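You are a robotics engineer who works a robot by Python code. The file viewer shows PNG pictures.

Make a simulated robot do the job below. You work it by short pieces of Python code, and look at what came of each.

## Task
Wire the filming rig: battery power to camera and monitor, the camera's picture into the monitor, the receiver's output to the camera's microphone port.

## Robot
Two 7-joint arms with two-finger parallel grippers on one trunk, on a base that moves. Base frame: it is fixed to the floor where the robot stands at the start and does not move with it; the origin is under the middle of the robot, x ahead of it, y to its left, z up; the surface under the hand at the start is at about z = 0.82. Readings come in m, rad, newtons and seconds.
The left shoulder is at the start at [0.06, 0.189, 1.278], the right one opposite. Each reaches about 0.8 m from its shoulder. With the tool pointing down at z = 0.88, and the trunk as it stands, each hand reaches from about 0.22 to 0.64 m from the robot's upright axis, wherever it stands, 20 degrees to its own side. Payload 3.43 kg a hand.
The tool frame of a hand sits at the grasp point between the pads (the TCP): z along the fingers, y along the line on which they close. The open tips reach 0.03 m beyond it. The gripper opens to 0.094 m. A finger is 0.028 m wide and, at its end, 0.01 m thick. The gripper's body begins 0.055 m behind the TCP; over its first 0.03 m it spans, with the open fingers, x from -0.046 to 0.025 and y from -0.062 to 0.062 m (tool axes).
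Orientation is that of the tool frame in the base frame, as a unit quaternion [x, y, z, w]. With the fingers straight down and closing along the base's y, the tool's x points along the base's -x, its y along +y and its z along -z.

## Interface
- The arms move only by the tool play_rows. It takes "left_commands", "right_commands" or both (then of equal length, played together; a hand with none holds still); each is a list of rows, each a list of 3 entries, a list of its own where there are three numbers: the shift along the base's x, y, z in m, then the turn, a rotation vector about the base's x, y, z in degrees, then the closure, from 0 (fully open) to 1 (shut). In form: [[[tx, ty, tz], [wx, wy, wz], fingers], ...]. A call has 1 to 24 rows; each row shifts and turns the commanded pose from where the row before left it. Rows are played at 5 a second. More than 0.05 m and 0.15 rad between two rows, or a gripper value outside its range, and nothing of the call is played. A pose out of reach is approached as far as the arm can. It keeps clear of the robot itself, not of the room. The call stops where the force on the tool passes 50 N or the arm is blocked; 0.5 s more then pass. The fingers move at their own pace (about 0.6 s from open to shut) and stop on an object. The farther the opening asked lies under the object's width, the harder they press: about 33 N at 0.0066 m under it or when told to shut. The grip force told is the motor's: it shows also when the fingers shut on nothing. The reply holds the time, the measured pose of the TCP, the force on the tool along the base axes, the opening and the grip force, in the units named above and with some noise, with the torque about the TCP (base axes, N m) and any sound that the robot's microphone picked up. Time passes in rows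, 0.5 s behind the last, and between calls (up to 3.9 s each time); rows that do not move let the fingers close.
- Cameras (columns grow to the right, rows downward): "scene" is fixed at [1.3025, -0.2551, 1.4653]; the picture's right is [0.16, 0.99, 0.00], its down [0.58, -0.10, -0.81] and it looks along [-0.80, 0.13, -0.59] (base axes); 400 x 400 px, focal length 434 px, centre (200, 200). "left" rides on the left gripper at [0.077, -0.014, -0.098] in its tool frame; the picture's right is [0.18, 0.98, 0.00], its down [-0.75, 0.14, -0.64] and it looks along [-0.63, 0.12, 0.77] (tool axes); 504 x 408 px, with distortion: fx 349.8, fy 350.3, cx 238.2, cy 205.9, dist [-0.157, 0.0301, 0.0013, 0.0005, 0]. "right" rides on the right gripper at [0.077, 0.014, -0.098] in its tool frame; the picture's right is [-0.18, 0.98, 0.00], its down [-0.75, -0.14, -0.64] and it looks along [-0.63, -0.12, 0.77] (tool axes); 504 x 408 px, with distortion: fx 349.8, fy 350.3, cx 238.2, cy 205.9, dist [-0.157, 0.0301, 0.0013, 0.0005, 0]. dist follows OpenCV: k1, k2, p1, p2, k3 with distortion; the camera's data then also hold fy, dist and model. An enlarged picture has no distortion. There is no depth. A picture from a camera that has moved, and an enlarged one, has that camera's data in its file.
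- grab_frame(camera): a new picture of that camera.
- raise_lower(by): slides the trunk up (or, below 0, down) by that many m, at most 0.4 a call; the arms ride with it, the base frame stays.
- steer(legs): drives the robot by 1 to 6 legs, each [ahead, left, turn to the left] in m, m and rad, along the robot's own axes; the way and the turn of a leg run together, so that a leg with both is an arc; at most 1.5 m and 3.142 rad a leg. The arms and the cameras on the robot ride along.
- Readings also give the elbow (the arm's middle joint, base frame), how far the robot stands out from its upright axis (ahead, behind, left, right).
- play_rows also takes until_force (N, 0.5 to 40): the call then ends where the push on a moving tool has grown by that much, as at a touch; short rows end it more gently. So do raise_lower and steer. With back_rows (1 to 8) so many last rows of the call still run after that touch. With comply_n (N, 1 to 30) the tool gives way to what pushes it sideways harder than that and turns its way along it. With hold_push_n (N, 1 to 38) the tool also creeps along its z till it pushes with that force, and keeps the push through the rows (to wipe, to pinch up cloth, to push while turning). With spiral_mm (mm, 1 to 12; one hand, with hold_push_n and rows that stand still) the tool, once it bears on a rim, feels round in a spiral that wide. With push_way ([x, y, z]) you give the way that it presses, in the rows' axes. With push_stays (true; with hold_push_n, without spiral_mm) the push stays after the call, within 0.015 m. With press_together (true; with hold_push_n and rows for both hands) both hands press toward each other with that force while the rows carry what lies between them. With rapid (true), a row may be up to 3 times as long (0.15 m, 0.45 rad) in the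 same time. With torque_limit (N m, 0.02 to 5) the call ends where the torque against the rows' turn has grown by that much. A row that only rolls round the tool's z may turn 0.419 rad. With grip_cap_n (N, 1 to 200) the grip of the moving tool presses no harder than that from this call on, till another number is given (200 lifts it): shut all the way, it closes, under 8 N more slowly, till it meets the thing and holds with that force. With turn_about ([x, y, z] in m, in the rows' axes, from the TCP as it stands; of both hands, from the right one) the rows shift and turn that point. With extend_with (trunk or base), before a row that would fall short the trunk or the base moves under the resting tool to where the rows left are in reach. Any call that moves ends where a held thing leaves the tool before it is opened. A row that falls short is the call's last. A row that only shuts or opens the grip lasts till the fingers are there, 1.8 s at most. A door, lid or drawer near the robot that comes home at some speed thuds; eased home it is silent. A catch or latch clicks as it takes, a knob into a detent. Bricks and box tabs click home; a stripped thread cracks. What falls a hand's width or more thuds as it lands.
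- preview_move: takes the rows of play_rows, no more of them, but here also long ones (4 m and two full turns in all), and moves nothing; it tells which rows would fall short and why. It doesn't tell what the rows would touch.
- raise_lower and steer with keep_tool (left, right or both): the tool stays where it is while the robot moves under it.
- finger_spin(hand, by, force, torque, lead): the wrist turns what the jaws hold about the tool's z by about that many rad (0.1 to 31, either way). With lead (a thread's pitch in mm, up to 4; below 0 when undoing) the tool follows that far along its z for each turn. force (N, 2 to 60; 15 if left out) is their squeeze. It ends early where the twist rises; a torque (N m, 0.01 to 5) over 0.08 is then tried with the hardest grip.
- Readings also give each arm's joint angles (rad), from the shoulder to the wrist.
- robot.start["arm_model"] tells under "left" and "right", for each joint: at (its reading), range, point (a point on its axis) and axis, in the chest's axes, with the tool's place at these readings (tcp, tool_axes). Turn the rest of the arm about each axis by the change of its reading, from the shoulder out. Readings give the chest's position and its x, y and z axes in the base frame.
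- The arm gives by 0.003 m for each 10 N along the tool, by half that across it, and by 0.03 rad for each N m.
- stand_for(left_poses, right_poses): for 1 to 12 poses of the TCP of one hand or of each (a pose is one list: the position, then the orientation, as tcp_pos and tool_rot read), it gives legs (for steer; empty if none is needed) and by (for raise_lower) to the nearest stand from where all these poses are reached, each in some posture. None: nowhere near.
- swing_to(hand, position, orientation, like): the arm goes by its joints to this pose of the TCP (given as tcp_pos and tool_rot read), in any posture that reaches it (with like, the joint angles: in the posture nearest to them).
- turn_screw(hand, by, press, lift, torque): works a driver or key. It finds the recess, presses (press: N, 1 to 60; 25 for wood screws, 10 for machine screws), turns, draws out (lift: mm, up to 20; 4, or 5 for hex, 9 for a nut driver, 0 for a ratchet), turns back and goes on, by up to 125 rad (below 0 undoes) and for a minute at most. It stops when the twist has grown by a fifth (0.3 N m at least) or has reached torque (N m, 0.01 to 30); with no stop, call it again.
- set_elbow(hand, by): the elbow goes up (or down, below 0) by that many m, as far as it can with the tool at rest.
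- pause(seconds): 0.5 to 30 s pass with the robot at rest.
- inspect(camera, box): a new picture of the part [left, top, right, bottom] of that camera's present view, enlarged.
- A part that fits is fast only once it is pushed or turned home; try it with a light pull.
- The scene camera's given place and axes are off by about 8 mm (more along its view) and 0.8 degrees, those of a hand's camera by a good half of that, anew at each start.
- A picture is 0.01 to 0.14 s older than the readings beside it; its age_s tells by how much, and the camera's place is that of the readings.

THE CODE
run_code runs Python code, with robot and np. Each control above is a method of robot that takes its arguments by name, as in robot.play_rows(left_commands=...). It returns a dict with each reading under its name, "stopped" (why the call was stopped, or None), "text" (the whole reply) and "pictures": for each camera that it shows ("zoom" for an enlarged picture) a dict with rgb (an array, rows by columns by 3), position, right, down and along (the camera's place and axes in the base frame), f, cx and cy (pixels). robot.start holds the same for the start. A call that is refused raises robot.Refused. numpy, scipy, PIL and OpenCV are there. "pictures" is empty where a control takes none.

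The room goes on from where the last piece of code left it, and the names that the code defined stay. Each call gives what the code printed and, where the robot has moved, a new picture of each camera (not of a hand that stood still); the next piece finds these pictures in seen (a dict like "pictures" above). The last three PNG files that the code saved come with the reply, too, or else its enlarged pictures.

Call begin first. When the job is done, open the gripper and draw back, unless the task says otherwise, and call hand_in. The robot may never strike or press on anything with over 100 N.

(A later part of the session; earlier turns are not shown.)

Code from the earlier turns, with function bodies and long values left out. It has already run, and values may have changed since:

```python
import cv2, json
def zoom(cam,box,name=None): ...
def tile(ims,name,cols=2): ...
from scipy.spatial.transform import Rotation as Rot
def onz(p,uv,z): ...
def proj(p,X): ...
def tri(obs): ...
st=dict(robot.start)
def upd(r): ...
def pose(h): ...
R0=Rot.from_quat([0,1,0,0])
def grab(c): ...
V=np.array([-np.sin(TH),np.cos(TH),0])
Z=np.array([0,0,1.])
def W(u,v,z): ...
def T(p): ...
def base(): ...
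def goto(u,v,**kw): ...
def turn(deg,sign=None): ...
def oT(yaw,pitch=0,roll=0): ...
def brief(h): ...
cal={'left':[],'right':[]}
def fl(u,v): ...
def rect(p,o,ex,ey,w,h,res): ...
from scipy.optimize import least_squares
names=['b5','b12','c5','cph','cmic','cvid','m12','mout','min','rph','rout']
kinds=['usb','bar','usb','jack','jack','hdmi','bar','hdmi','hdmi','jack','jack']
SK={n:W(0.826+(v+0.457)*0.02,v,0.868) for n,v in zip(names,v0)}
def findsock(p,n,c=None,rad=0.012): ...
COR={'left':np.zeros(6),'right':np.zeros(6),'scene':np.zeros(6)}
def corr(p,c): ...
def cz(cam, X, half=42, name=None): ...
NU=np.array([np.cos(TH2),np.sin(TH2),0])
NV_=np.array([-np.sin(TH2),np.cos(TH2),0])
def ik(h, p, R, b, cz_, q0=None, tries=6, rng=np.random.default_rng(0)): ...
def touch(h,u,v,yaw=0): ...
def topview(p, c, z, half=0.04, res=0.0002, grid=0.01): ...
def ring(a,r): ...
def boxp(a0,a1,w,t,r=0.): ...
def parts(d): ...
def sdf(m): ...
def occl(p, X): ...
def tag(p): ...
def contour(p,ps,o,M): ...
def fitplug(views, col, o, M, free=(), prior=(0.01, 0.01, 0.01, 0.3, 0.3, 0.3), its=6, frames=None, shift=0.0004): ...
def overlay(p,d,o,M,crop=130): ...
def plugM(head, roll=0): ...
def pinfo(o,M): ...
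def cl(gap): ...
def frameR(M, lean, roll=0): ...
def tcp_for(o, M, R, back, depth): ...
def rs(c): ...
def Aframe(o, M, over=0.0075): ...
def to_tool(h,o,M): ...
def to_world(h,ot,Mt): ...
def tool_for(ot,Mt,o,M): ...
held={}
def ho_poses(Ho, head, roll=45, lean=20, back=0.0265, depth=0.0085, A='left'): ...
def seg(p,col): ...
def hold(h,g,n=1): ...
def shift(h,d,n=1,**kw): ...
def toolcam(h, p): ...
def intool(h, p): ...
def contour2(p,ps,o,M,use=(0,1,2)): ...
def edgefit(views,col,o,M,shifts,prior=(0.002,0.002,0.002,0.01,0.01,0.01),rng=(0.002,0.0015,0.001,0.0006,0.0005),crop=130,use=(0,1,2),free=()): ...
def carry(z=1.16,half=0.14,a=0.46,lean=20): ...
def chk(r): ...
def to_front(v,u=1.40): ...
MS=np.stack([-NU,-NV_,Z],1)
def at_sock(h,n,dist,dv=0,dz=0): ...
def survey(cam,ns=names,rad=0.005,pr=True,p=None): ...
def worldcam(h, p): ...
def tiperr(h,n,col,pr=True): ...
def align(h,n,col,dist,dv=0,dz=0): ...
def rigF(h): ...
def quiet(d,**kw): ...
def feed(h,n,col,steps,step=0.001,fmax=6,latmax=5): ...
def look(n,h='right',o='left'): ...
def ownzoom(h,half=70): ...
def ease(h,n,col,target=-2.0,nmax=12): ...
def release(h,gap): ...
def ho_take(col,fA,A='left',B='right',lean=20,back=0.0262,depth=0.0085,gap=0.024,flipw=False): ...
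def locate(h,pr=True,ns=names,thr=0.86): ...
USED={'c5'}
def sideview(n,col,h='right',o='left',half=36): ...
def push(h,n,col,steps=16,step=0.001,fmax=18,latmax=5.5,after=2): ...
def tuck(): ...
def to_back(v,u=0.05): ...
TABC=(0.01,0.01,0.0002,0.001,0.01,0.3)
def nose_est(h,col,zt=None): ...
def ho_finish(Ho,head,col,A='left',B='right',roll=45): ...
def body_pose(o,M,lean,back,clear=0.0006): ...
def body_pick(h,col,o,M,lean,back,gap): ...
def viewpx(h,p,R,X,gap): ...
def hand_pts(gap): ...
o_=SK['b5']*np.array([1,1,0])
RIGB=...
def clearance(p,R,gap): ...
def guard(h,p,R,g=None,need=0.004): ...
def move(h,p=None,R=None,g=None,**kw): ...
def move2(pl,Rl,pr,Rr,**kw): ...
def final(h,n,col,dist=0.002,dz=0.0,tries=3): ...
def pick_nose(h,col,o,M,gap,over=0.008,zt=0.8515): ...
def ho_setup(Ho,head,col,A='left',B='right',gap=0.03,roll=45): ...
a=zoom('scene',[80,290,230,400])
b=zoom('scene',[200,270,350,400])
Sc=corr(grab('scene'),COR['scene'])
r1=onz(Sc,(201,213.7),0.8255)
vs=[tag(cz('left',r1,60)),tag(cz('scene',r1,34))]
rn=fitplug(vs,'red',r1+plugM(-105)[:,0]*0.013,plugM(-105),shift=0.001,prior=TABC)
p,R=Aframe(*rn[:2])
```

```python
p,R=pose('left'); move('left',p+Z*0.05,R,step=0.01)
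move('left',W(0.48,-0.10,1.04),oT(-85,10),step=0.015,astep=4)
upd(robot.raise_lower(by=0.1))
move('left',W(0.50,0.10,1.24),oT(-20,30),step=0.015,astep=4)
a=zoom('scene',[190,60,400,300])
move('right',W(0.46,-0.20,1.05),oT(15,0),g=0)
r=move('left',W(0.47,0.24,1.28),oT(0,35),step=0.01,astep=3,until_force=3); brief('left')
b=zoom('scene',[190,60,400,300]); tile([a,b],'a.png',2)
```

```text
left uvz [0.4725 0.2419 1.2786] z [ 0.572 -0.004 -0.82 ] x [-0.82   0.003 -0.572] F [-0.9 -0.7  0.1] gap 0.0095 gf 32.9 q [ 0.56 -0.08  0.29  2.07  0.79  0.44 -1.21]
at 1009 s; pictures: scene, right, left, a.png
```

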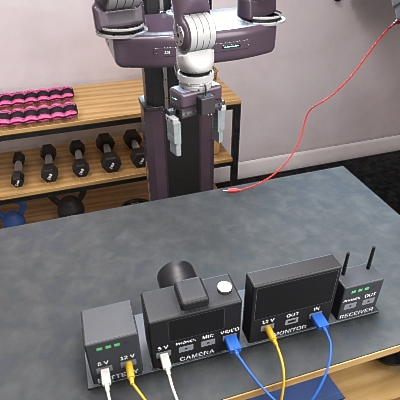

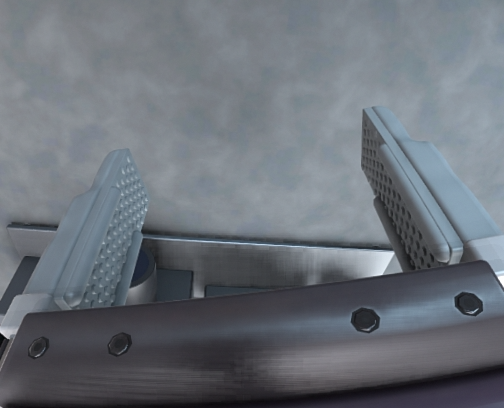

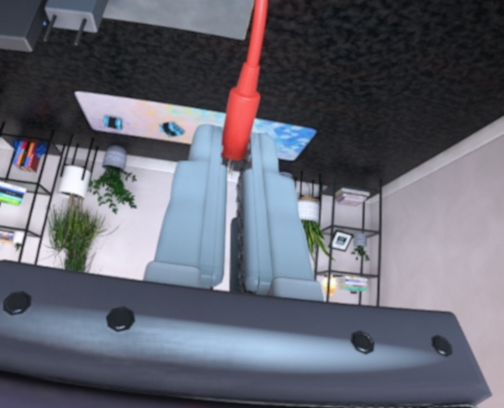

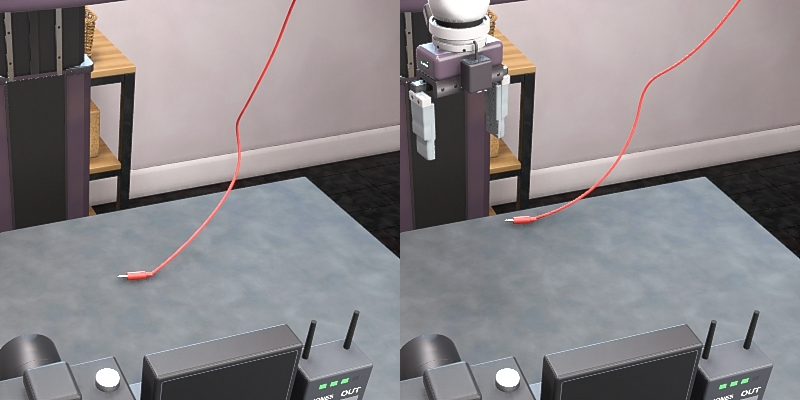

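```python
r=move('left',W(0.62,0.22,1.27),oT(20,40),step=0.012,astep=3,until_force=3); brief('left')
a=zoom('scene',[190,100,400,300]); upd(robot.pause(seconds=4)); b=zoom('scene',[190,100,400,300]); upd(robot.pause(seconds=4)); c=zoom('scene',[190,100,400,300]); tile([a,b,c],'a.png',3)
```

```text
left uvz [0.6195 0.2184 1.2717] z [ 0.61   0.223 -0.76 ] x [-0.712 -0.265 -0.65 ] F [0.4 0.6 0.5] gap 0.0095 gf 33.6 q [ 0.21  0.35  0.1   1.79 -0.44  0.22  0.55]
at 1025 s; pictures: scene, left, a.png
```

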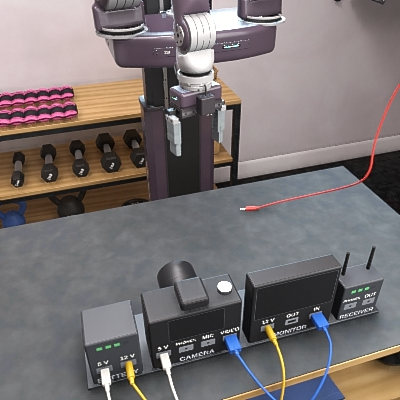

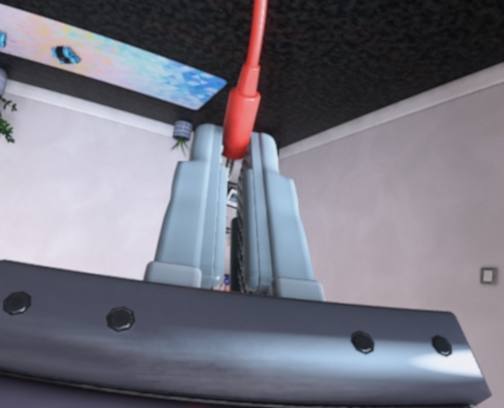

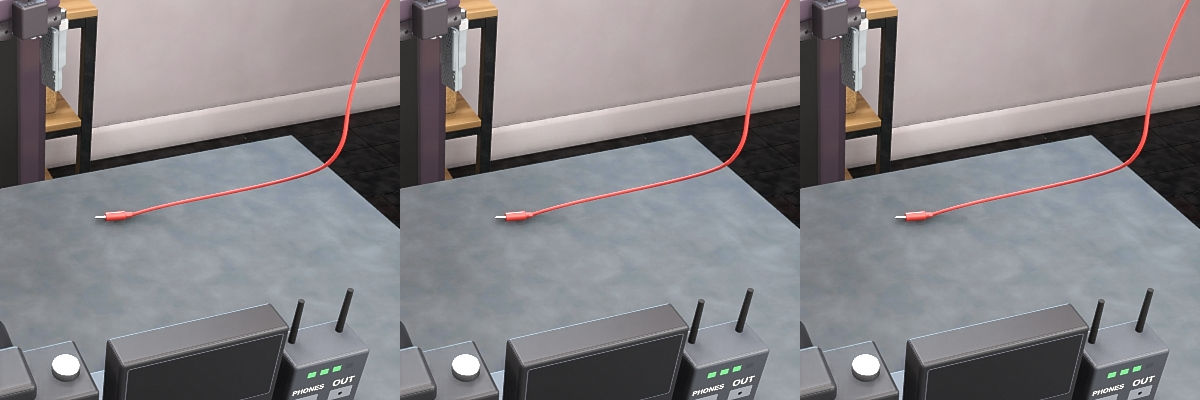

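```python
Sc=corr(grab('scene'),COR['scene']); r2=onz(Sc,(252,208),0.8255); print(T(r2))
z=tag(cz('scene',r2,34)); rp=fitplug([z],'red',r2+plugM(-100)[:,0]*0.013,plugM(-100),shift=0.0003,prior=TABC); pinfo(*rp[:2])
p,R,depth=body_pose(rp[0],rp[1],6,0.0195); print(ik('right',p,R,base(),st['chest position'][2]))
Mt=(R0.inv()*Rot.from_euler('y',6,degrees=True)).as_matrix(); goal=Mt[:,0]*0.0195+np.array([0,0,0.03-depth])
print('seated clearance',clearance(*tool_for(goal,Mt,SK['rout'],MS),0.02))
move('right',p+Z*0.13-V*0.03,oT(-60,0),g=cl(0.022),step=0.02,astep=5)
move('right',p+Z*0.08,R,step=0.02,astep=5); move('right',p+Z*0.025,R,step=0.015)
vs=[tag(cz('right',rp[0]-rp[1][:,0]*0.01,70)),tag(cz('scene',r2,34))]
rp=fitplug(vs,'red',*rp[:2],shift=0.001,prior=TABC); pinfo(*rp[:2])
tile(vs+rp[3],'a.png',4) if False else tile(rp[3],'a.png',2)
```

```text
[ 0.4606 -0.0585  0.8255]
fit: pts [59] rms mm 0.21 shifts mm [[-0.0, -0.0, -0.0]] {}
front [ 0.4574 -0.0759  0.8255] head -100.3 pitch 0.0 roll -0.0
(np.float64(0.0001457001318133897), array([-0.6214,  1.2015,  0.5101,  1.0382, -0.1591,  0.4728,  2.5145]))
seated clearance 0.0022761253352876
fit: pts [135, 39] rms mm 0.12 shifts mm [[0.2, 0.9, 0.3], [-0.2, -0.9, -0.0]] {}
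front [ 0.4575 -0.075   0.8255] head -99.8 pitch 0.2 roll -0.0
at 1032 s; pictures: scene, right, a.png
```

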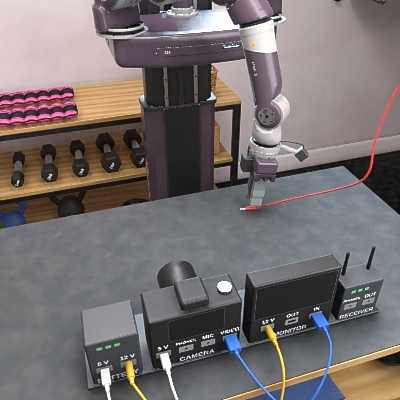

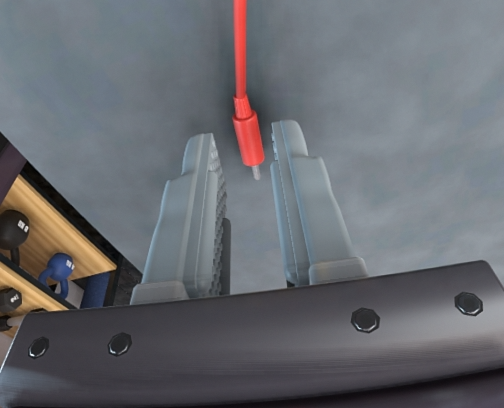

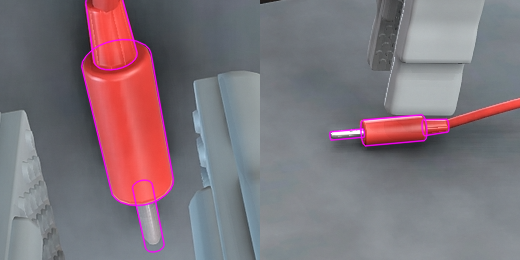

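```python
body_pick('right','red',rp[0],rp[1],6,0.020,0.022)
# antenna positions from earlier views
Sc=corr(grab('scene'),COR['scene']); c1=corr(cal['right'][4],COR['right']); c2=corr(cal['right'][7],COR['right'])
for uv,a,b in[((343.5,275),fl(727-504,560-408),fl(743-504,980-816)),((368,269),fl(788-504,558-408),fl(804-504,991-816))]:
    X,e=tri([(Sc,uv),(c1,a),(c2,b)]); print('antenna base out,side,z',round((X-o_)@NU,4),round((X-o_)@NV_,4),round(X[2],4),e)
```

```text
right uvz [ 0.4618 -0.0534  0.8571] z [-0.017 -0.103 -0.995] x [ 0.173  0.979 -0.105] F [-0.2  0.2  0.8] gap 0.0224 gf 0.0 q [-0.63  1.48 -0.15  1.51 -0.2   0.38  2.55]
edge pts [168] d mm [1.  0.  0.5] rot deg [-0.  -0.   0.1] shifts [[-0.0, 0.0, -0.0]]
offset [-0.0006 -0.0001 -0.0047]
TXT ["stopped in row 10 (right hand): the force on the tool changed by as much as was asked; the commanded pose now lies on the row's line, as far along as the tool got"]
right uvz [ 0.4613 -0.0505  0.8513] z [-0.017 -0.103 -0.995] x [ 0.173  0.979 -0.105] F [0.6 0.8 0.3] gap 0.0224 gf 0.1 q [-0.63  1.5  -0.15  1.49 -0.2   0.38  2.55]
right uvz [ 0.4611 -0.0503  0.8514] z [-0.019 -0.103 -0.995] x [ 0.172  0.979 -0.105] F [-0.3  0.5 -0.4] gap 0.0096 gf 33.3 q [-0.63  1.5  -0.15  1.49 -0.19  0.39  2.55]
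edge pts [54] d mm [ 1.1 -0.9  0.7] rot deg [-0.  -0.  -0.1] shifts [[-0.0, -0.0, -0.0]]
[-0.0211 -0.0009  0.028 ] [-0.0199  0.      0.0286]
antenna base out,side,z -0.0284 0.424 0.9159 [0.0005, 0.0005, 0.0008]
antenna base out,side,z -0.0271 0.473 0.9175 [0.0011, 0.0002, 0.0009]
at 1038 s; pictures: scene, right, a.png
```

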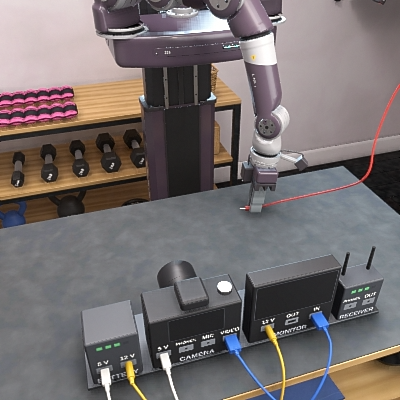

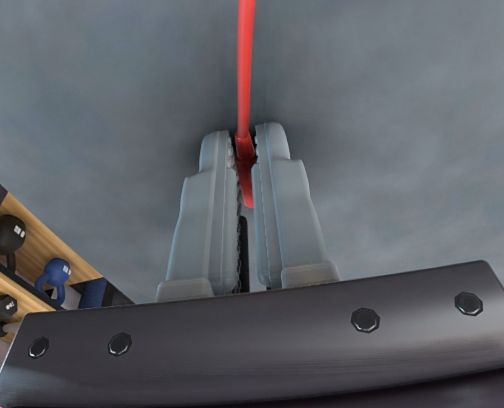

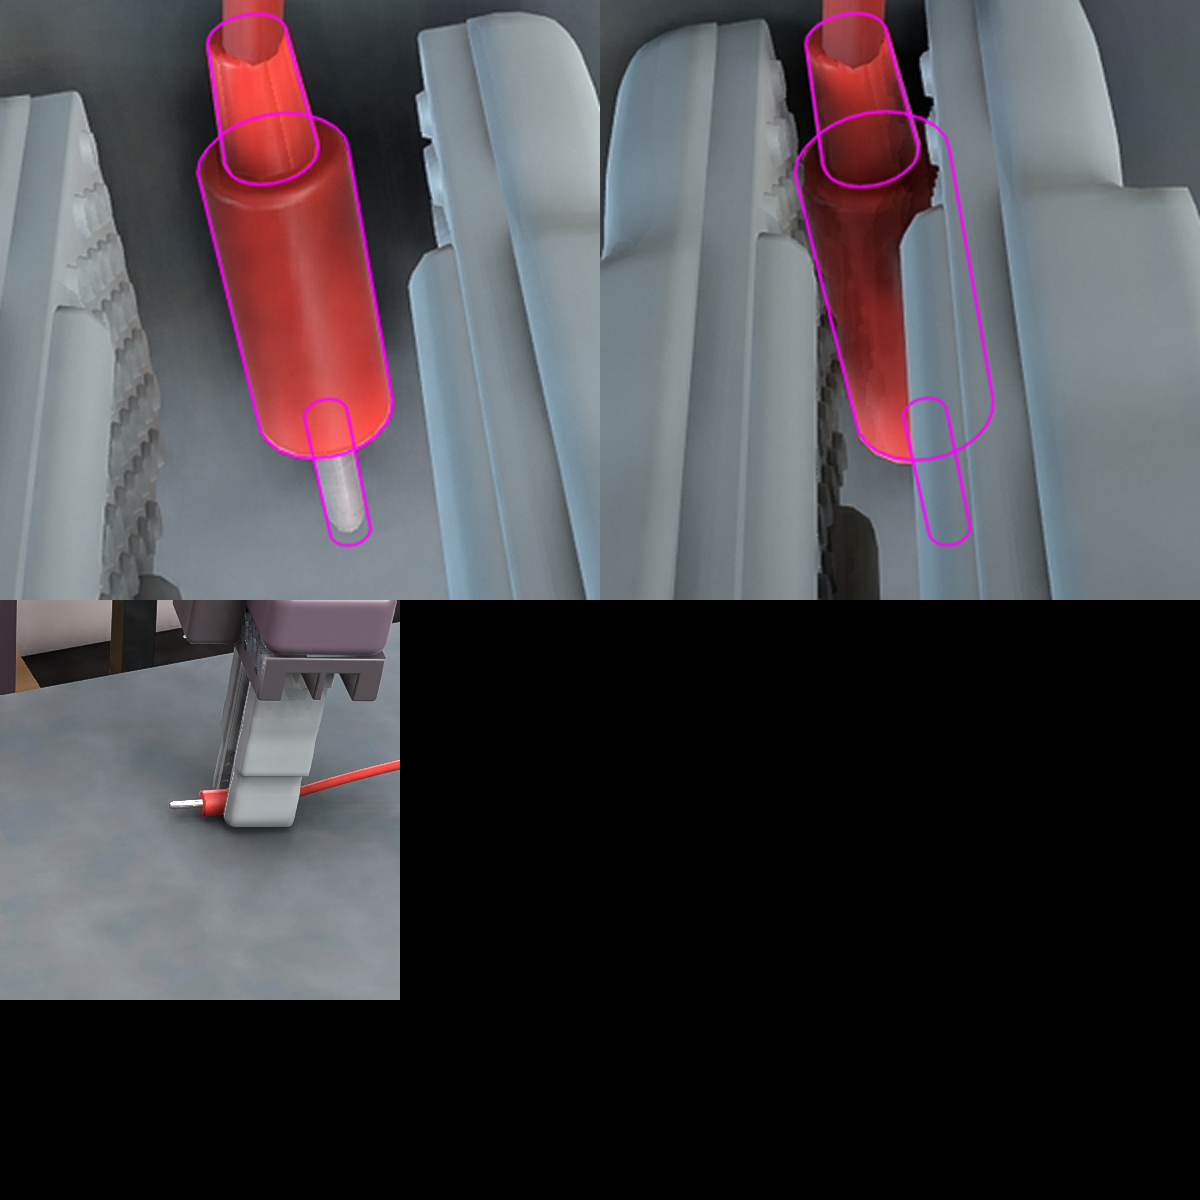

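```python
RIGB[6]=(-0.034,-0.024,0.419,0.478,0.98)
p,R=pose('right'); move('right',p+Z*0.04,R,step=0.01)
move2(W(0.53,0.16,1.18),oT(0,10),W(0.50,-0.14,1.12),oT(-80,6),step=0.015,astep=4)
carry(z=1.18,half=0.17,lean=8)
zoom('scene',[120,20,400,290],'a.png'); brief('left'); brief('right')
```

```text
left uvz [0.5138 0.071  1.1828] z [ 0.004  0.006 -1.   ] x [-1.     0.007 -0.004] F [ 0.9  0.4 -0.9] gap 0.0095 gf 33.1 q [-0.05  0.46  0.08  1.81 -0.01  0.79  0.05]
right uvz [ 0.5111 -0.2684  1.1789] z [ 0.134  0.    -0.991] x [-0.991  0.005 -0.134] F [-0.6  0.1 -0.2] gap 0.0096 gf 33.3 q [-0.05  0.53 -0.18  2.08 -0.01  0.57  0.06]
at 1047 s; pictures: scene, right, left, a.png
```

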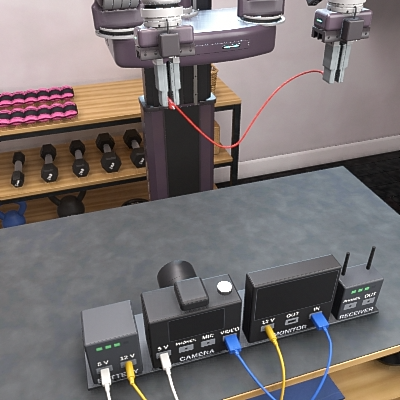

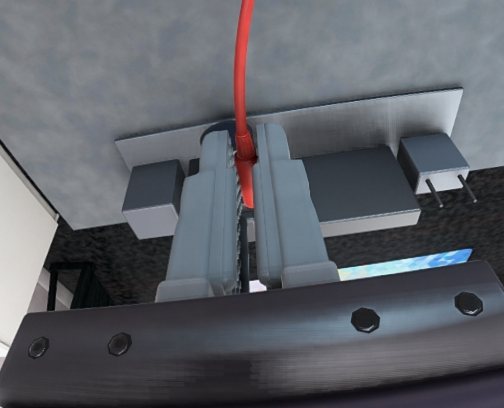

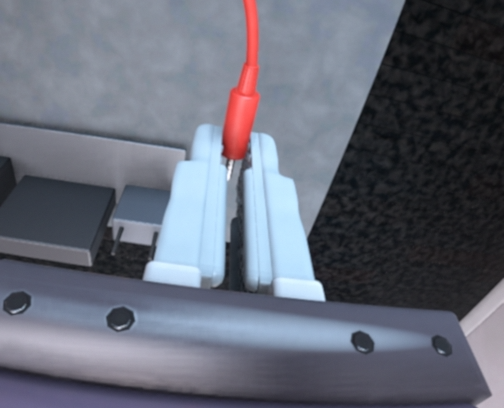

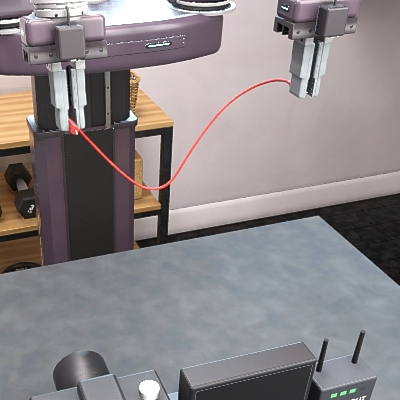

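```python
to_front(-0.14,1.38)
upd(robot.raise_lower(by=float(1.17-st['chest position'][2])))
p,R=at_sock('right','rout',0.06,0,0.06)
move2(W(0.95,-0.22,1.0),oT(150,20),p,R,step=0.02,astep=5)
p,R=at_sock('right','rout',0.036); move('right',p,R,step=0.012)
pl,Rl=W(0.905,-0.15,0.95),oT(136,35); print(clearance(pl,Rl,0.01),viewpx('left',pl,Rl,SK['rout'],0.01))
move('left',pl,Rl,step=0.015,astep=4)
align('right','rout','red',0.012); align('right','rout','red',0.007); tiperr('right','rout','red')
sideview('rout','red',half=38);
```

```text
base uv [0.0299 0.904 ] hd -0.0 stopped None
base uv [1.5014 0.9   ] hd -0.1 stopped None
base uv [1.5029 0.899 ] hd 179.4 stopped None
base uv [ 1.5013 -0.1193] hd 179.7 stopped None
base uv [ 1.5003 -0.1228] hd 179.2 stopped None
base uv [ 1.3814 -0.1382] hd 179.1 stopped None
0.04184369210183156 (array([149., 142.]), False)
no sockets seen
tip from socket (out,side,up) mm [22.3 -0.7  1.5] turn needed deg [0.  0.2 0. ]
no sockets seen
tip from socket (out,side,up) mm [12.   1.4 -0.7] turn needed deg [0.  0.2 0. ]
no sockets seen
tip from socket (out,side,up) mm [ 6.5 -0.4 -0.9] turn needed deg [-0.1 -0.3  0. ]
side socket score 0.85
edge pts [46] d mm [ 0.5 -0.   0.4] rot deg [ 0. -0. -0.] shifts [[-0.0, 0.0, 0.0]]
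side view: tip (out,side,up) mm [ 6.  -0.4 -0.5]
at 1088 s; pictures: scene, right, left, a.png
```

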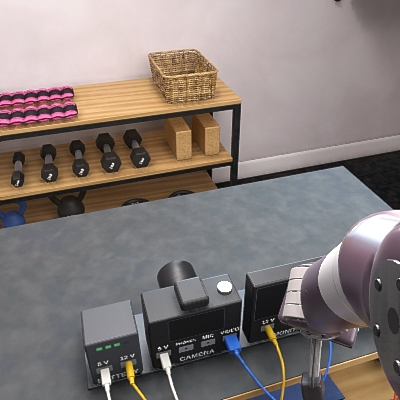

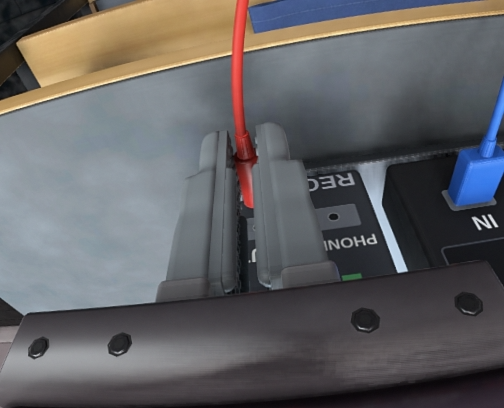

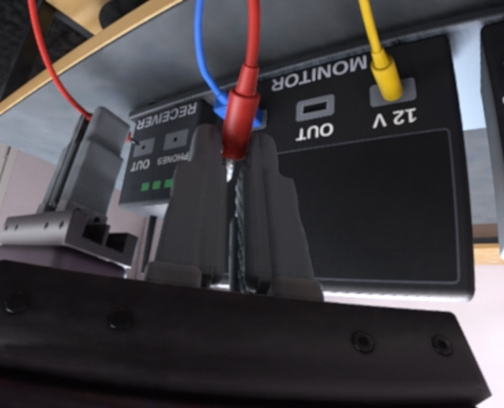

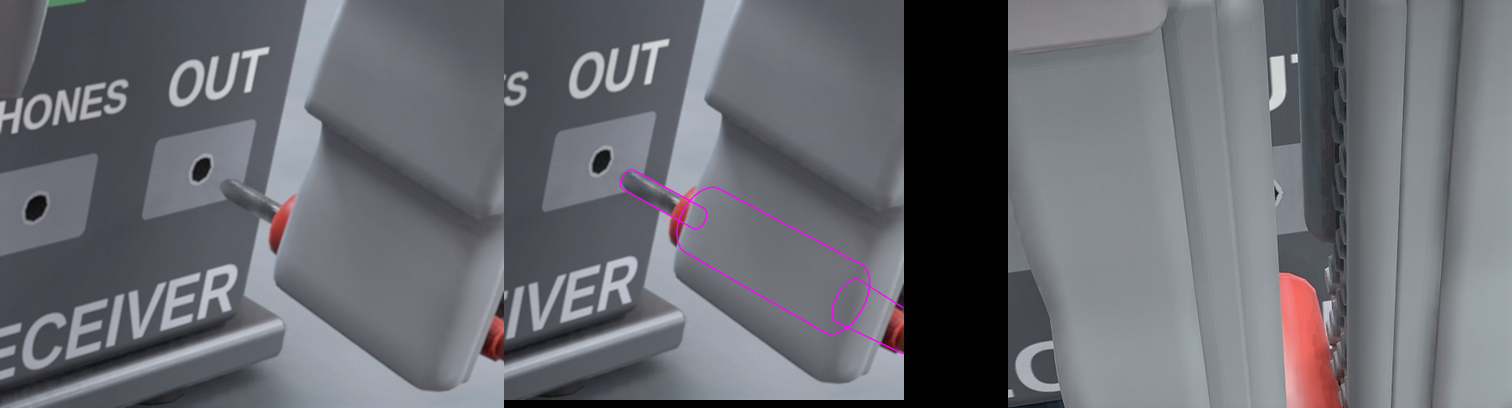

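```python
def findhole(p,n,rad=0.005):
    res=0.0001; m=int(rad/res); c=SK[n]; o=c-NV_*res*m+Z*res*m
    im=rect(p,o,NV_,-Z,2*m+1,2*m+1,res).astype(np.float32).mean(2)
    t=np.ones((71,71),np.float32)*0.6; yy,xx=np.mgrid[-35:36,-35:36]; rr=np.hypot(xx,yy); t[rr<29]=0.8; t[rr<22]=0.0
    s=cv2.matchTemplate(cv2.copyMakeBorder(im,35,35,35,35,cv2.BORDER_REPLICATE),cv2.GaussianBlur(t,(0,0),2),cv2.TM_CCOEFF_NORMED)
    j,i=np.unravel_index(s.argmax(),s.shape); X=o+NV_*res*i-Z*res*j
    return proj(p,X)[0],float(s[j,i]),X
_locate=locate
def locate(h,pr=True,ns=names,thr=0.86):
    p,t,Rm=worldcam(h,grab(h)); ob=[]
    for n in ns:
        if n in USED: continue
        uv0=proj(p,SK[n])[0]
        if not(10<uv0[0]<494 and 10<uv0[1]<290): continue
        uv,s,X=findsock(p,n,rad=0.005)
        if s>thr and not occl(p,SK[n][None]).any(): ob.append((n,uv)); continue
        if kinds[names.index(n)]=='jack' and (uv0[0]>318 or uv0[0]<160):
            uv,s,X=findhole(p,n,0.004)
            if s>0.8: ob.append((n,uv))
    if not ob:
        if pr: print('no sockets seen')
        return t,Rm,np.zeros(3)
    def rs(d):
        q=dict(p); q['position']=p['position']+d
        return np.r_[((proj(q,np.array([SK[n] for n,_ in ob]))-np.array([u for _,u in ob]))/0.25).ravel(),d/0.001]
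    s=least_squares(rs,np.zeros(3),x_scale=0.001,loss='soft_l1')
    if pr: print(h,'seen',[n for n,_ in ob],'offset mm',(T(s.x)*1000).round(1),'res px',(s.fun[:-3]*0.25).round(1))
    return t+s.x,Rm,s.x
tiperr('right','rout','red'); e=sideview('rout','red',half=38)
```

```text
right seen ['rph'] offset mm [-0.6 -1.2  1.2] res px [0. 0.]
tip from socket (out,side,up) mm [ 5.9 -1.6  0.3] turn needed deg [-0.1 -0.3  0. ]
side socket score 0.85
edge pts [43] d mm [-1.  -0.  -0.2] rot deg [ 0. -0. -0.] shifts [[0.0, 0.0, -0.0]]
side view: tip (out,side,up) mm [ 6.9 -1.5  0.1]
at 1088 s; pictures: a.png
```

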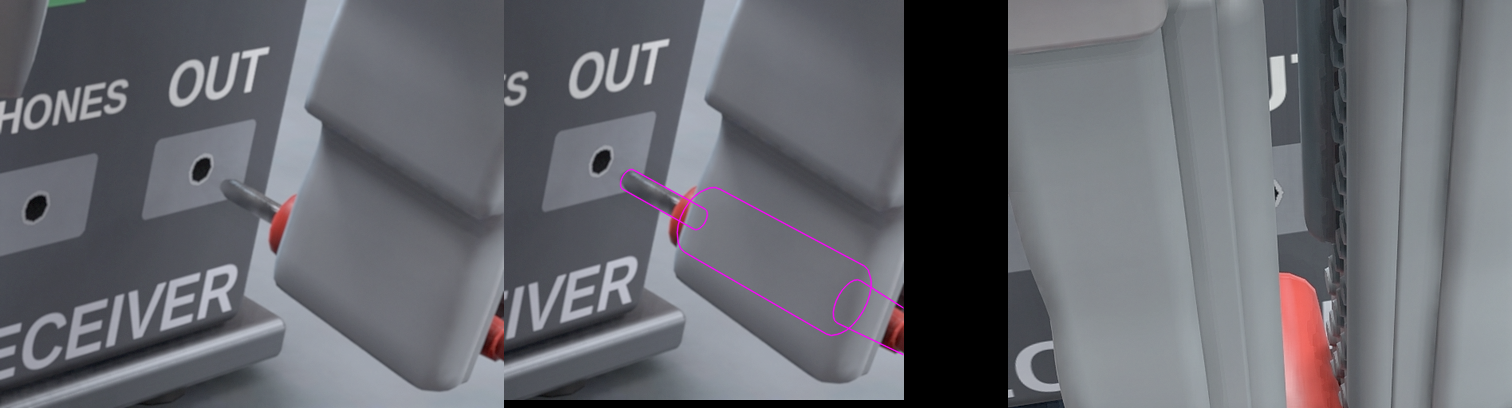

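```python
final('right','rout','red',0.0015,0.0); e=sideview('rout','red',half=34)
```

```text
tip [ 5.9 -1.6  0.3]
tip [ 2.4 -0.4 -0.4]
tip [ 0.6  0.5 -1. ]
tip [ 2.6 -0.1  1. ]
side socket score 0.8
edge pts [47] d mm [ 0.   0.  -0.7] rot deg [ 0. -0. -0.] shifts [[0.0, -0.0, -0.0]]
side view: tip (out,side,up) mm [ 2.6 -0.1  0.3]
at 1090 s; pictures: scene, right, a.png
```

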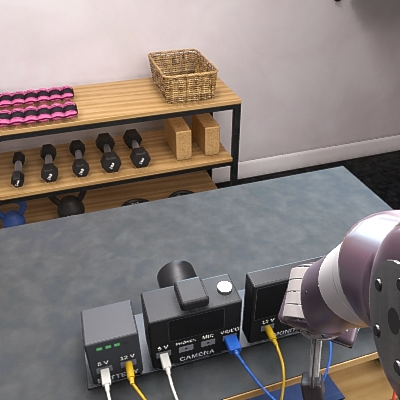

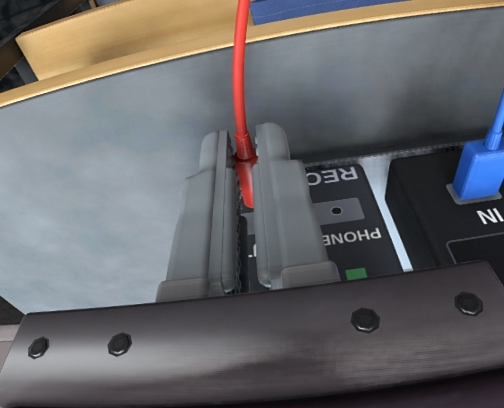

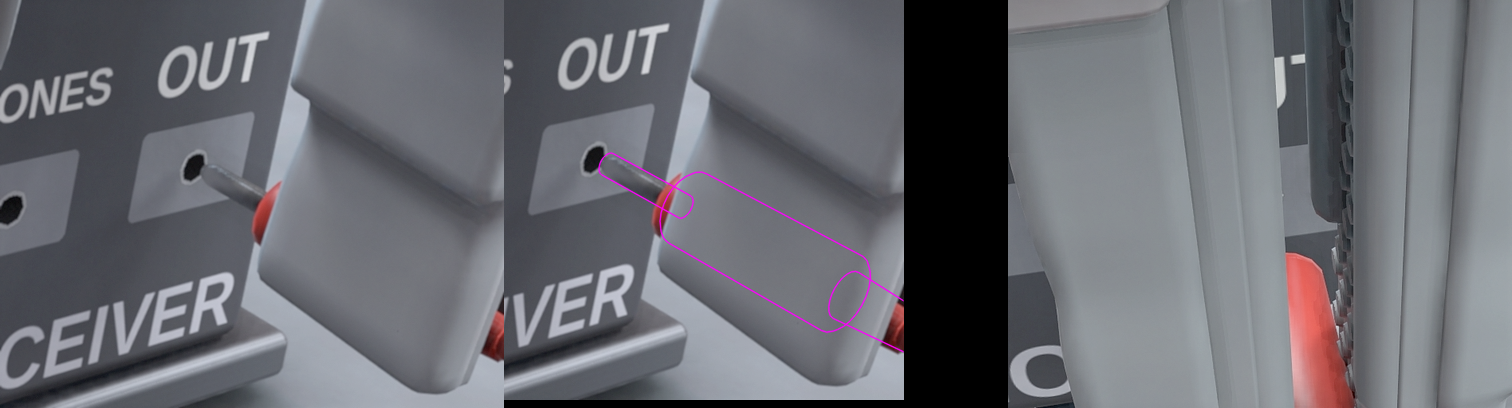

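```python
shift('right',-Z*0.0003)
push('right','rout','red',steps=30,fmax=18); zl=look('rout')
```

```text
0 tip mm [ 3.1 -0.   2. ] F [-0.2 -0.  -0.3]
1 tip mm [ 0.6 -0.3  1.7] F [-0.1 -0.2 -0. ]
2 tip mm [-0.7 -0.2  1.2] F [ 0.2  0.1 -0.3]
3 tip mm [-2.  -0.2  0.4] F [ 0.6  0.3 -0.4]
4 tip mm [-1.7  0.2  0.9] F [ 0.5  0.1 -1.4]
5 tip mm [-2.   0.1  1. ] F [ 1.8  1.5 -2.3]
6 tip mm [-3.5  0.1  0.4] F [ 3.2 -0.4 -0.8]
7 tip mm [-4.3 -0.1  0.4] F [ 3.5  1.2 -1.8]
8 tip mm [-4.5 -0.   0.4] F [ 4.4  0.7 -1.8]
9 tip mm [-8.1 -0.3 -0.7] F [ 2.9  0.9 -1.3]
10 tip mm [-7.   0.   0.6] F [ 4.1  0.7 -2.6]
11 tip mm [-7.2  0.1  0.7] F [ 5.1  1.1 -2.4]
12 tip mm [-8.  -0.   0.6] F [6.7 0.7 0.1]
13 tip mm [-8.  -0.   0.6] F [ 6.8  0.8 -0.2]
14 tip mm [-8.2  0.   0.5] F [7.3 0.4 0.7]
15 tip mm [-9.6 -0.1  0.2] F [10.2 -0.8  1.1]
16 tip mm [-9.8 -0.1  0.2] F [11.6 -1.3  1. ]
TXT ['heard: snap']
17 tip mm [-13.2  -0.1  -0.1] F [9.2 0.4 1. ]
18 tip mm [-13.3  -0.    0.4] F [ 9.1 -0.1  0.9]
19 tip mm [-13.7   0.    0.4] F [ 9.5 -0.1  1.1]
at 1108 s; pictures: scene, right, a.png
```

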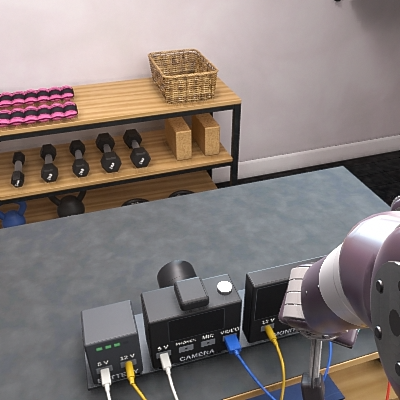

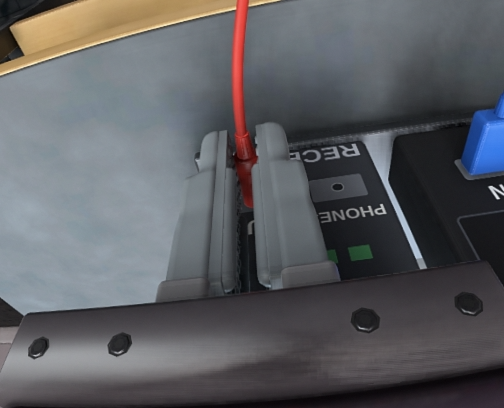

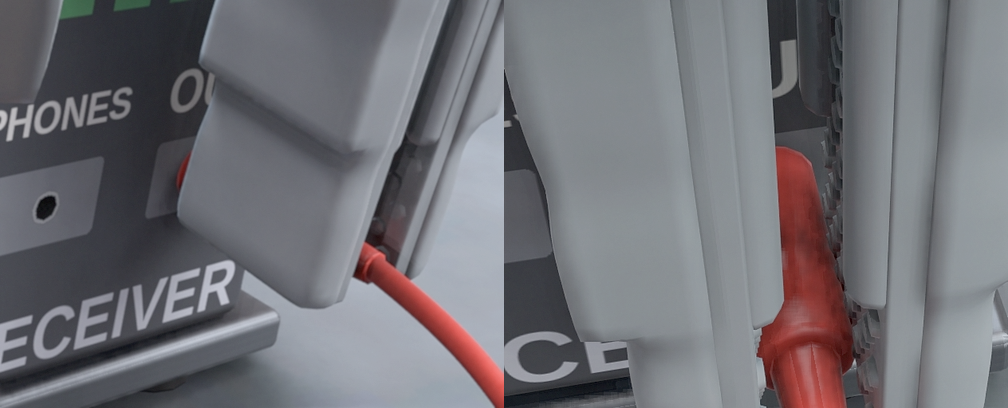

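```python
feed('right','rout','red',2,fmax=12.5)
ease('right','rout','red',target=-1.5); USED.add('rout')
release('right',0.02)
p,R=pose('right'); move('right',p+NU*0.04+Z*0.03,R,step=0.015)
move2(W(0.95,-0.22,1.05),oT(180,10),W(0.96,0.06,1.03),oT(180,15),step=0.02,astep=5)
z=cz('right',SK['rout']+NU*0.01,60); z3=cz('scene',SK['rout'],34); tile([z['rgb'][::-1,::-1],z3],'b.png',2)
chk(goto(1.40,-0.22))
f,HM=ho_setup(W(0.915,-0.22,1.02),184,'red',gap=0.03)
```

```text
0 tip mm [-13.8   0.1   0.4] F [12.  -1.2  1.3] tq [0.01, -0.25, 0.03] rot [-0.1  0.5 -0.1]
1 tip mm [-13.8  -0.    0.4] F [11.8 -1.3  1.4] tq [-0.03, -0.29, 0.06] rot [-0.1  0.5 -0.1]
ease tip [-13.8   0.    0.4] F [8.3 0.4 0.7]
ease tip [-13.8   0.    0.5] F [1.9 1.  1. ]
ease tip [-13.7  -0.    0.5] F [-3.2 -0.7 -1. ]
right uvz [0.8584 0.0028 0.8909] z [-0.108  0.007 -0.994] x [ 0.994 -0.017 -0.108] F [ 0.9 -0.2  0.3] gap 0.0198 gf 0.1 q [-0.13  1.02 -0.07  1.68 -0.04  0.4   0.17]
base uv [ 1.4036 -0.2182] hd 178.9 stopped None
left 0.0 [-0.04  0.53  0.39  1.56  1.09  0.91 -0.69]
right 0.0 [-0.12  0.1   0.93  1.56  1.5   0.72 -1.11]
edge pts [161, 118] d mm [-0.4  0.  -0.1] rot deg [-0.   0.   0.2] shifts [[0.0, 0.0, -0.0], [-0.1, -0.2, 1.0]]
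[0.0062 0.0003 0.0249]
at 1130 s; pictures: scene, right, left, b.png, a.png
```

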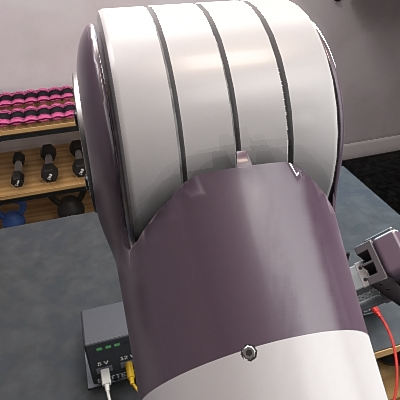

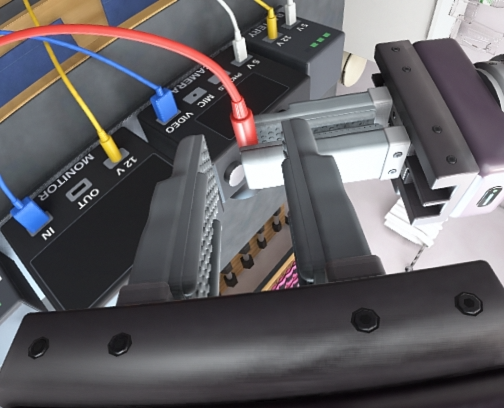

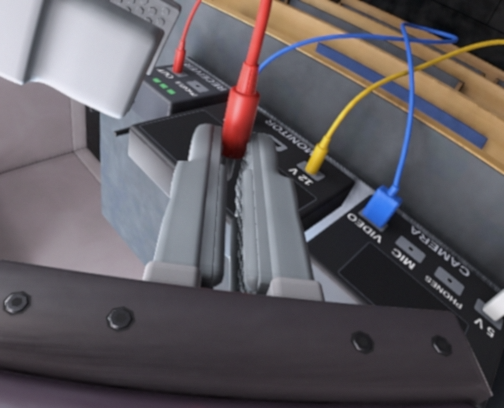

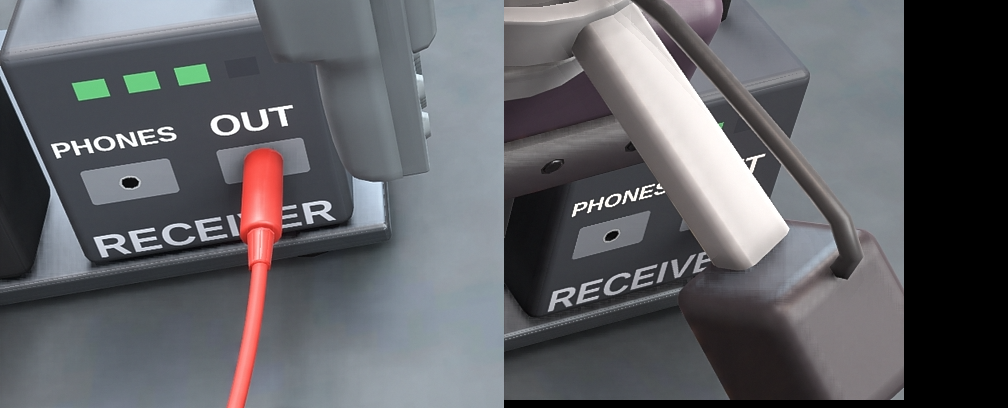

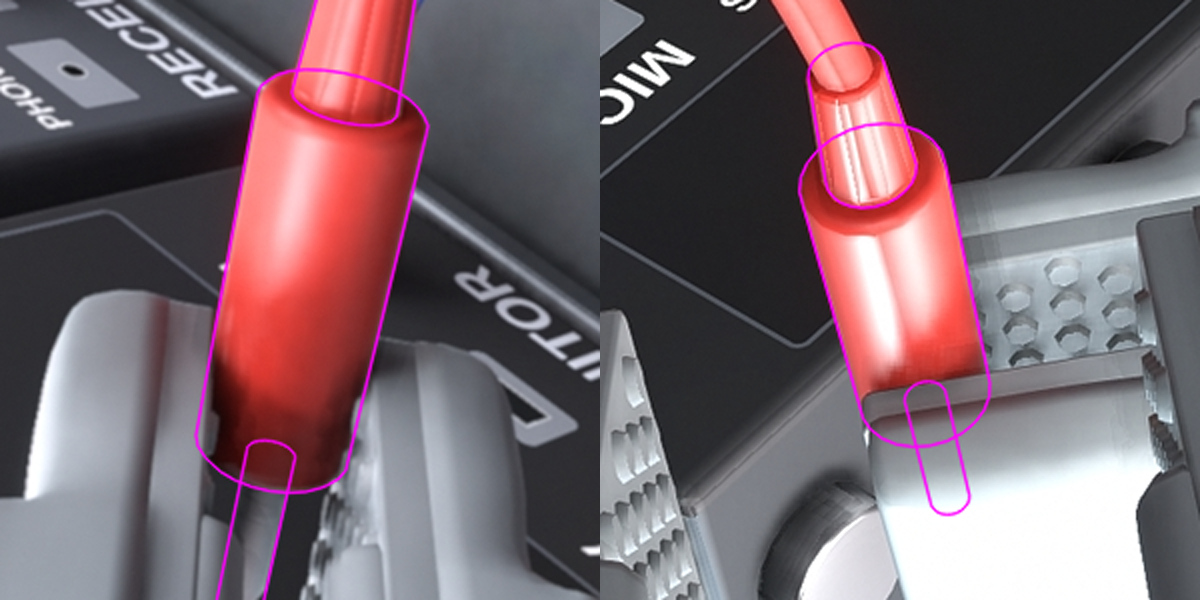

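```python
g=ho_take('red',f,back=0.026,depth=0.008)
```

```text
edge pts [104] d mm [-0.1 -2.   0. ] rot deg [ 0. -0.  0.] shifts [[0.0, -0.0, -0.0]]
edge pts [108] d mm [-0.2 -1.4 -0.7] rot deg [-0. -0.  0.] shifts [[0.0, -0.0, 0.0]]
edge pts [107] d mm [ 0.4 -1.7  0.5] rot deg [0. 0. 0.] shifts [[-0.0, -0.0, -0.0]]
in B [-0.0249 -0.0013  0.0316] goal [-0.0244  0.      0.0309]
right uvz [ 0.9495 -0.2027  1.0338] z [-0.297 -0.686 -0.664] x [ 0.953 -0.176 -0.245] F [-0.6 -0.5  0.8] gap 0.0092 gf 33.1 q [-0.12  0.47  0.25  2.04  1.72  0.72 -1.4 ]
left uvz [ 0.9118 -0.2384  1.0369] z [-0.05   0.708 -0.705] x [ 0.998  0.067 -0.004] F [ 0.6  0.8 -0.2] gap 0.0095 gf 32.5 q [-0.04  0.77 -0.11  1.89  1.14  0.88 -0.78]
edge pts [53] d mm [-0.2 -1.   0.4] rot deg [-0. -0. -0.] shifts [[0.0, -0.0, -0.0]]
[-0.0244 -0.001   0.0305]
at 1136 s; pictures: scene, right, left, a.png
```

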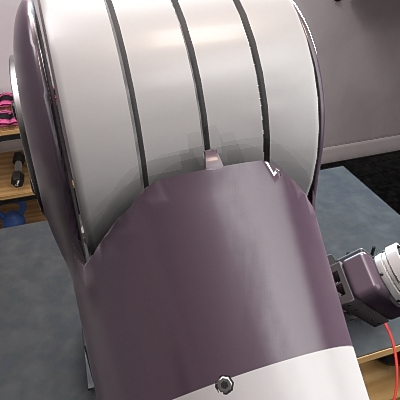

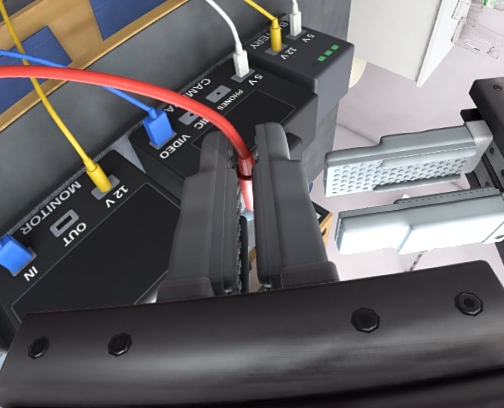

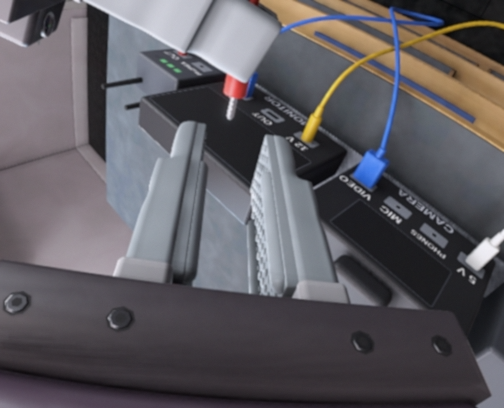

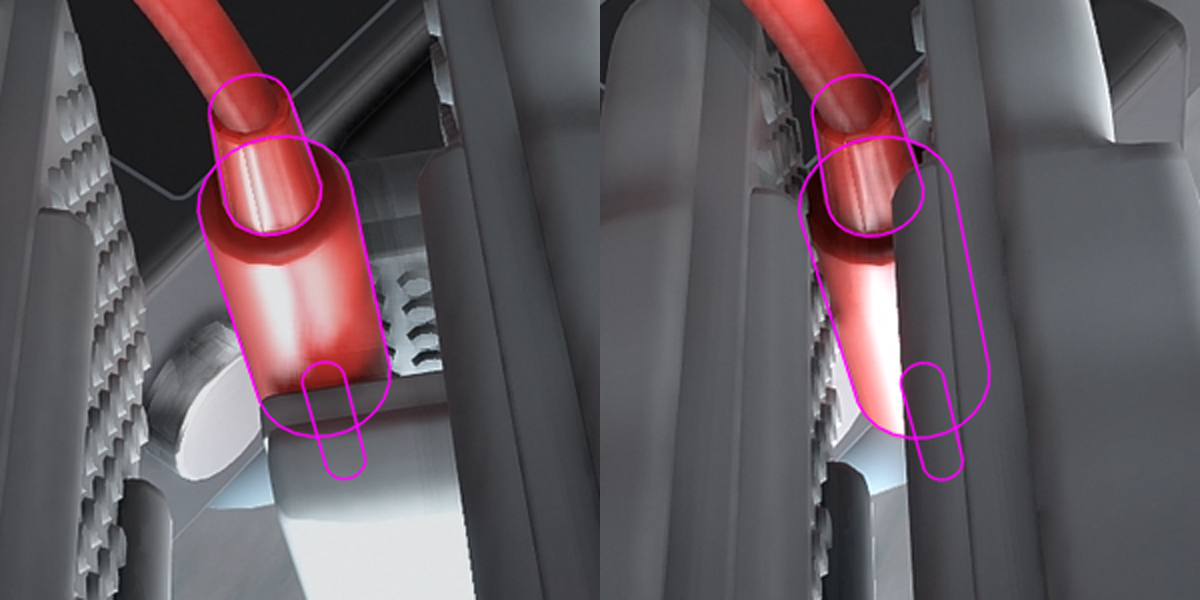

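```python
held['right']=(g[0],held['right'][1])
move('left',W(0.95,-0.36,1.06),oT(165,15),g=0,step=0.02,astep=5)
p,R=tool_for(*held['right'],W(0.92,-0.12,0.99),MS); move('right',p,R,step=0.02,astep=5)
chk(goto(1.40,-0.40))
p,R=at_sock('right','cmic',0.05,0,0.06); move('right',p,R,step=0.02,astep=5)
p,R=at_sock('right','cmic',0.036); move('right',p,R,step=0.012,until_force=4)
pl,Rl=W(0.925,-0.435,0.945),oT(116,30); print(clearance(pl,Rl,0.094),viewpx('left',pl,Rl,SK['cmic'],0.094))
move('left',pl,Rl,step=0.015,astep=5)
align('right','cmic','red',0.012); align('right','cmic','red',0.007); tiperr('right','cmic','red')
sideview('cmic','red',half=36);
```

```text
base uv [ 1.3984 -0.4   ] hd 179.1 stopped None
0.034582520370385575 (array([243., 186.]), False)
right seen ['cph', 'mout'] offset mm [ 0.  -0.4  1. ] res px [ 0.   0.2 -0.  -0.2]
tip from socket (out,side,up) mm [22.6  1.2 -1.9] turn needed deg [0.2 0.2 0. ]
right seen ['cph', 'mout'] offset mm [0.7 0.  0.6] res px [ 0.1  0.3 -0.1 -0.4]
tip from socket (out,side,up) mm [13.  -0.9  0.7] turn needed deg [-0.  -0.3 -0.4]
right seen ['cph', 'mout'] offset mm [ 0.3 -0.2  1.8] res px [ 0.  -0.  -0.   0.1]
tip from socket (out,side,up) mm [6.  0.2 0.9] turn needed deg [-0.3 -0.1  0.1]
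side socket score 0.92
edge pts [66] d mm [ 0.8  0.1 -0.9] rot deg [0. 0. 0.] shifts [[-0.0, -0.0, -0.0]]
side view: tip (out,side,up) mm [5.2 0.2 0. ]
at 1152 s; pictures: scene, right, left, a.png
```

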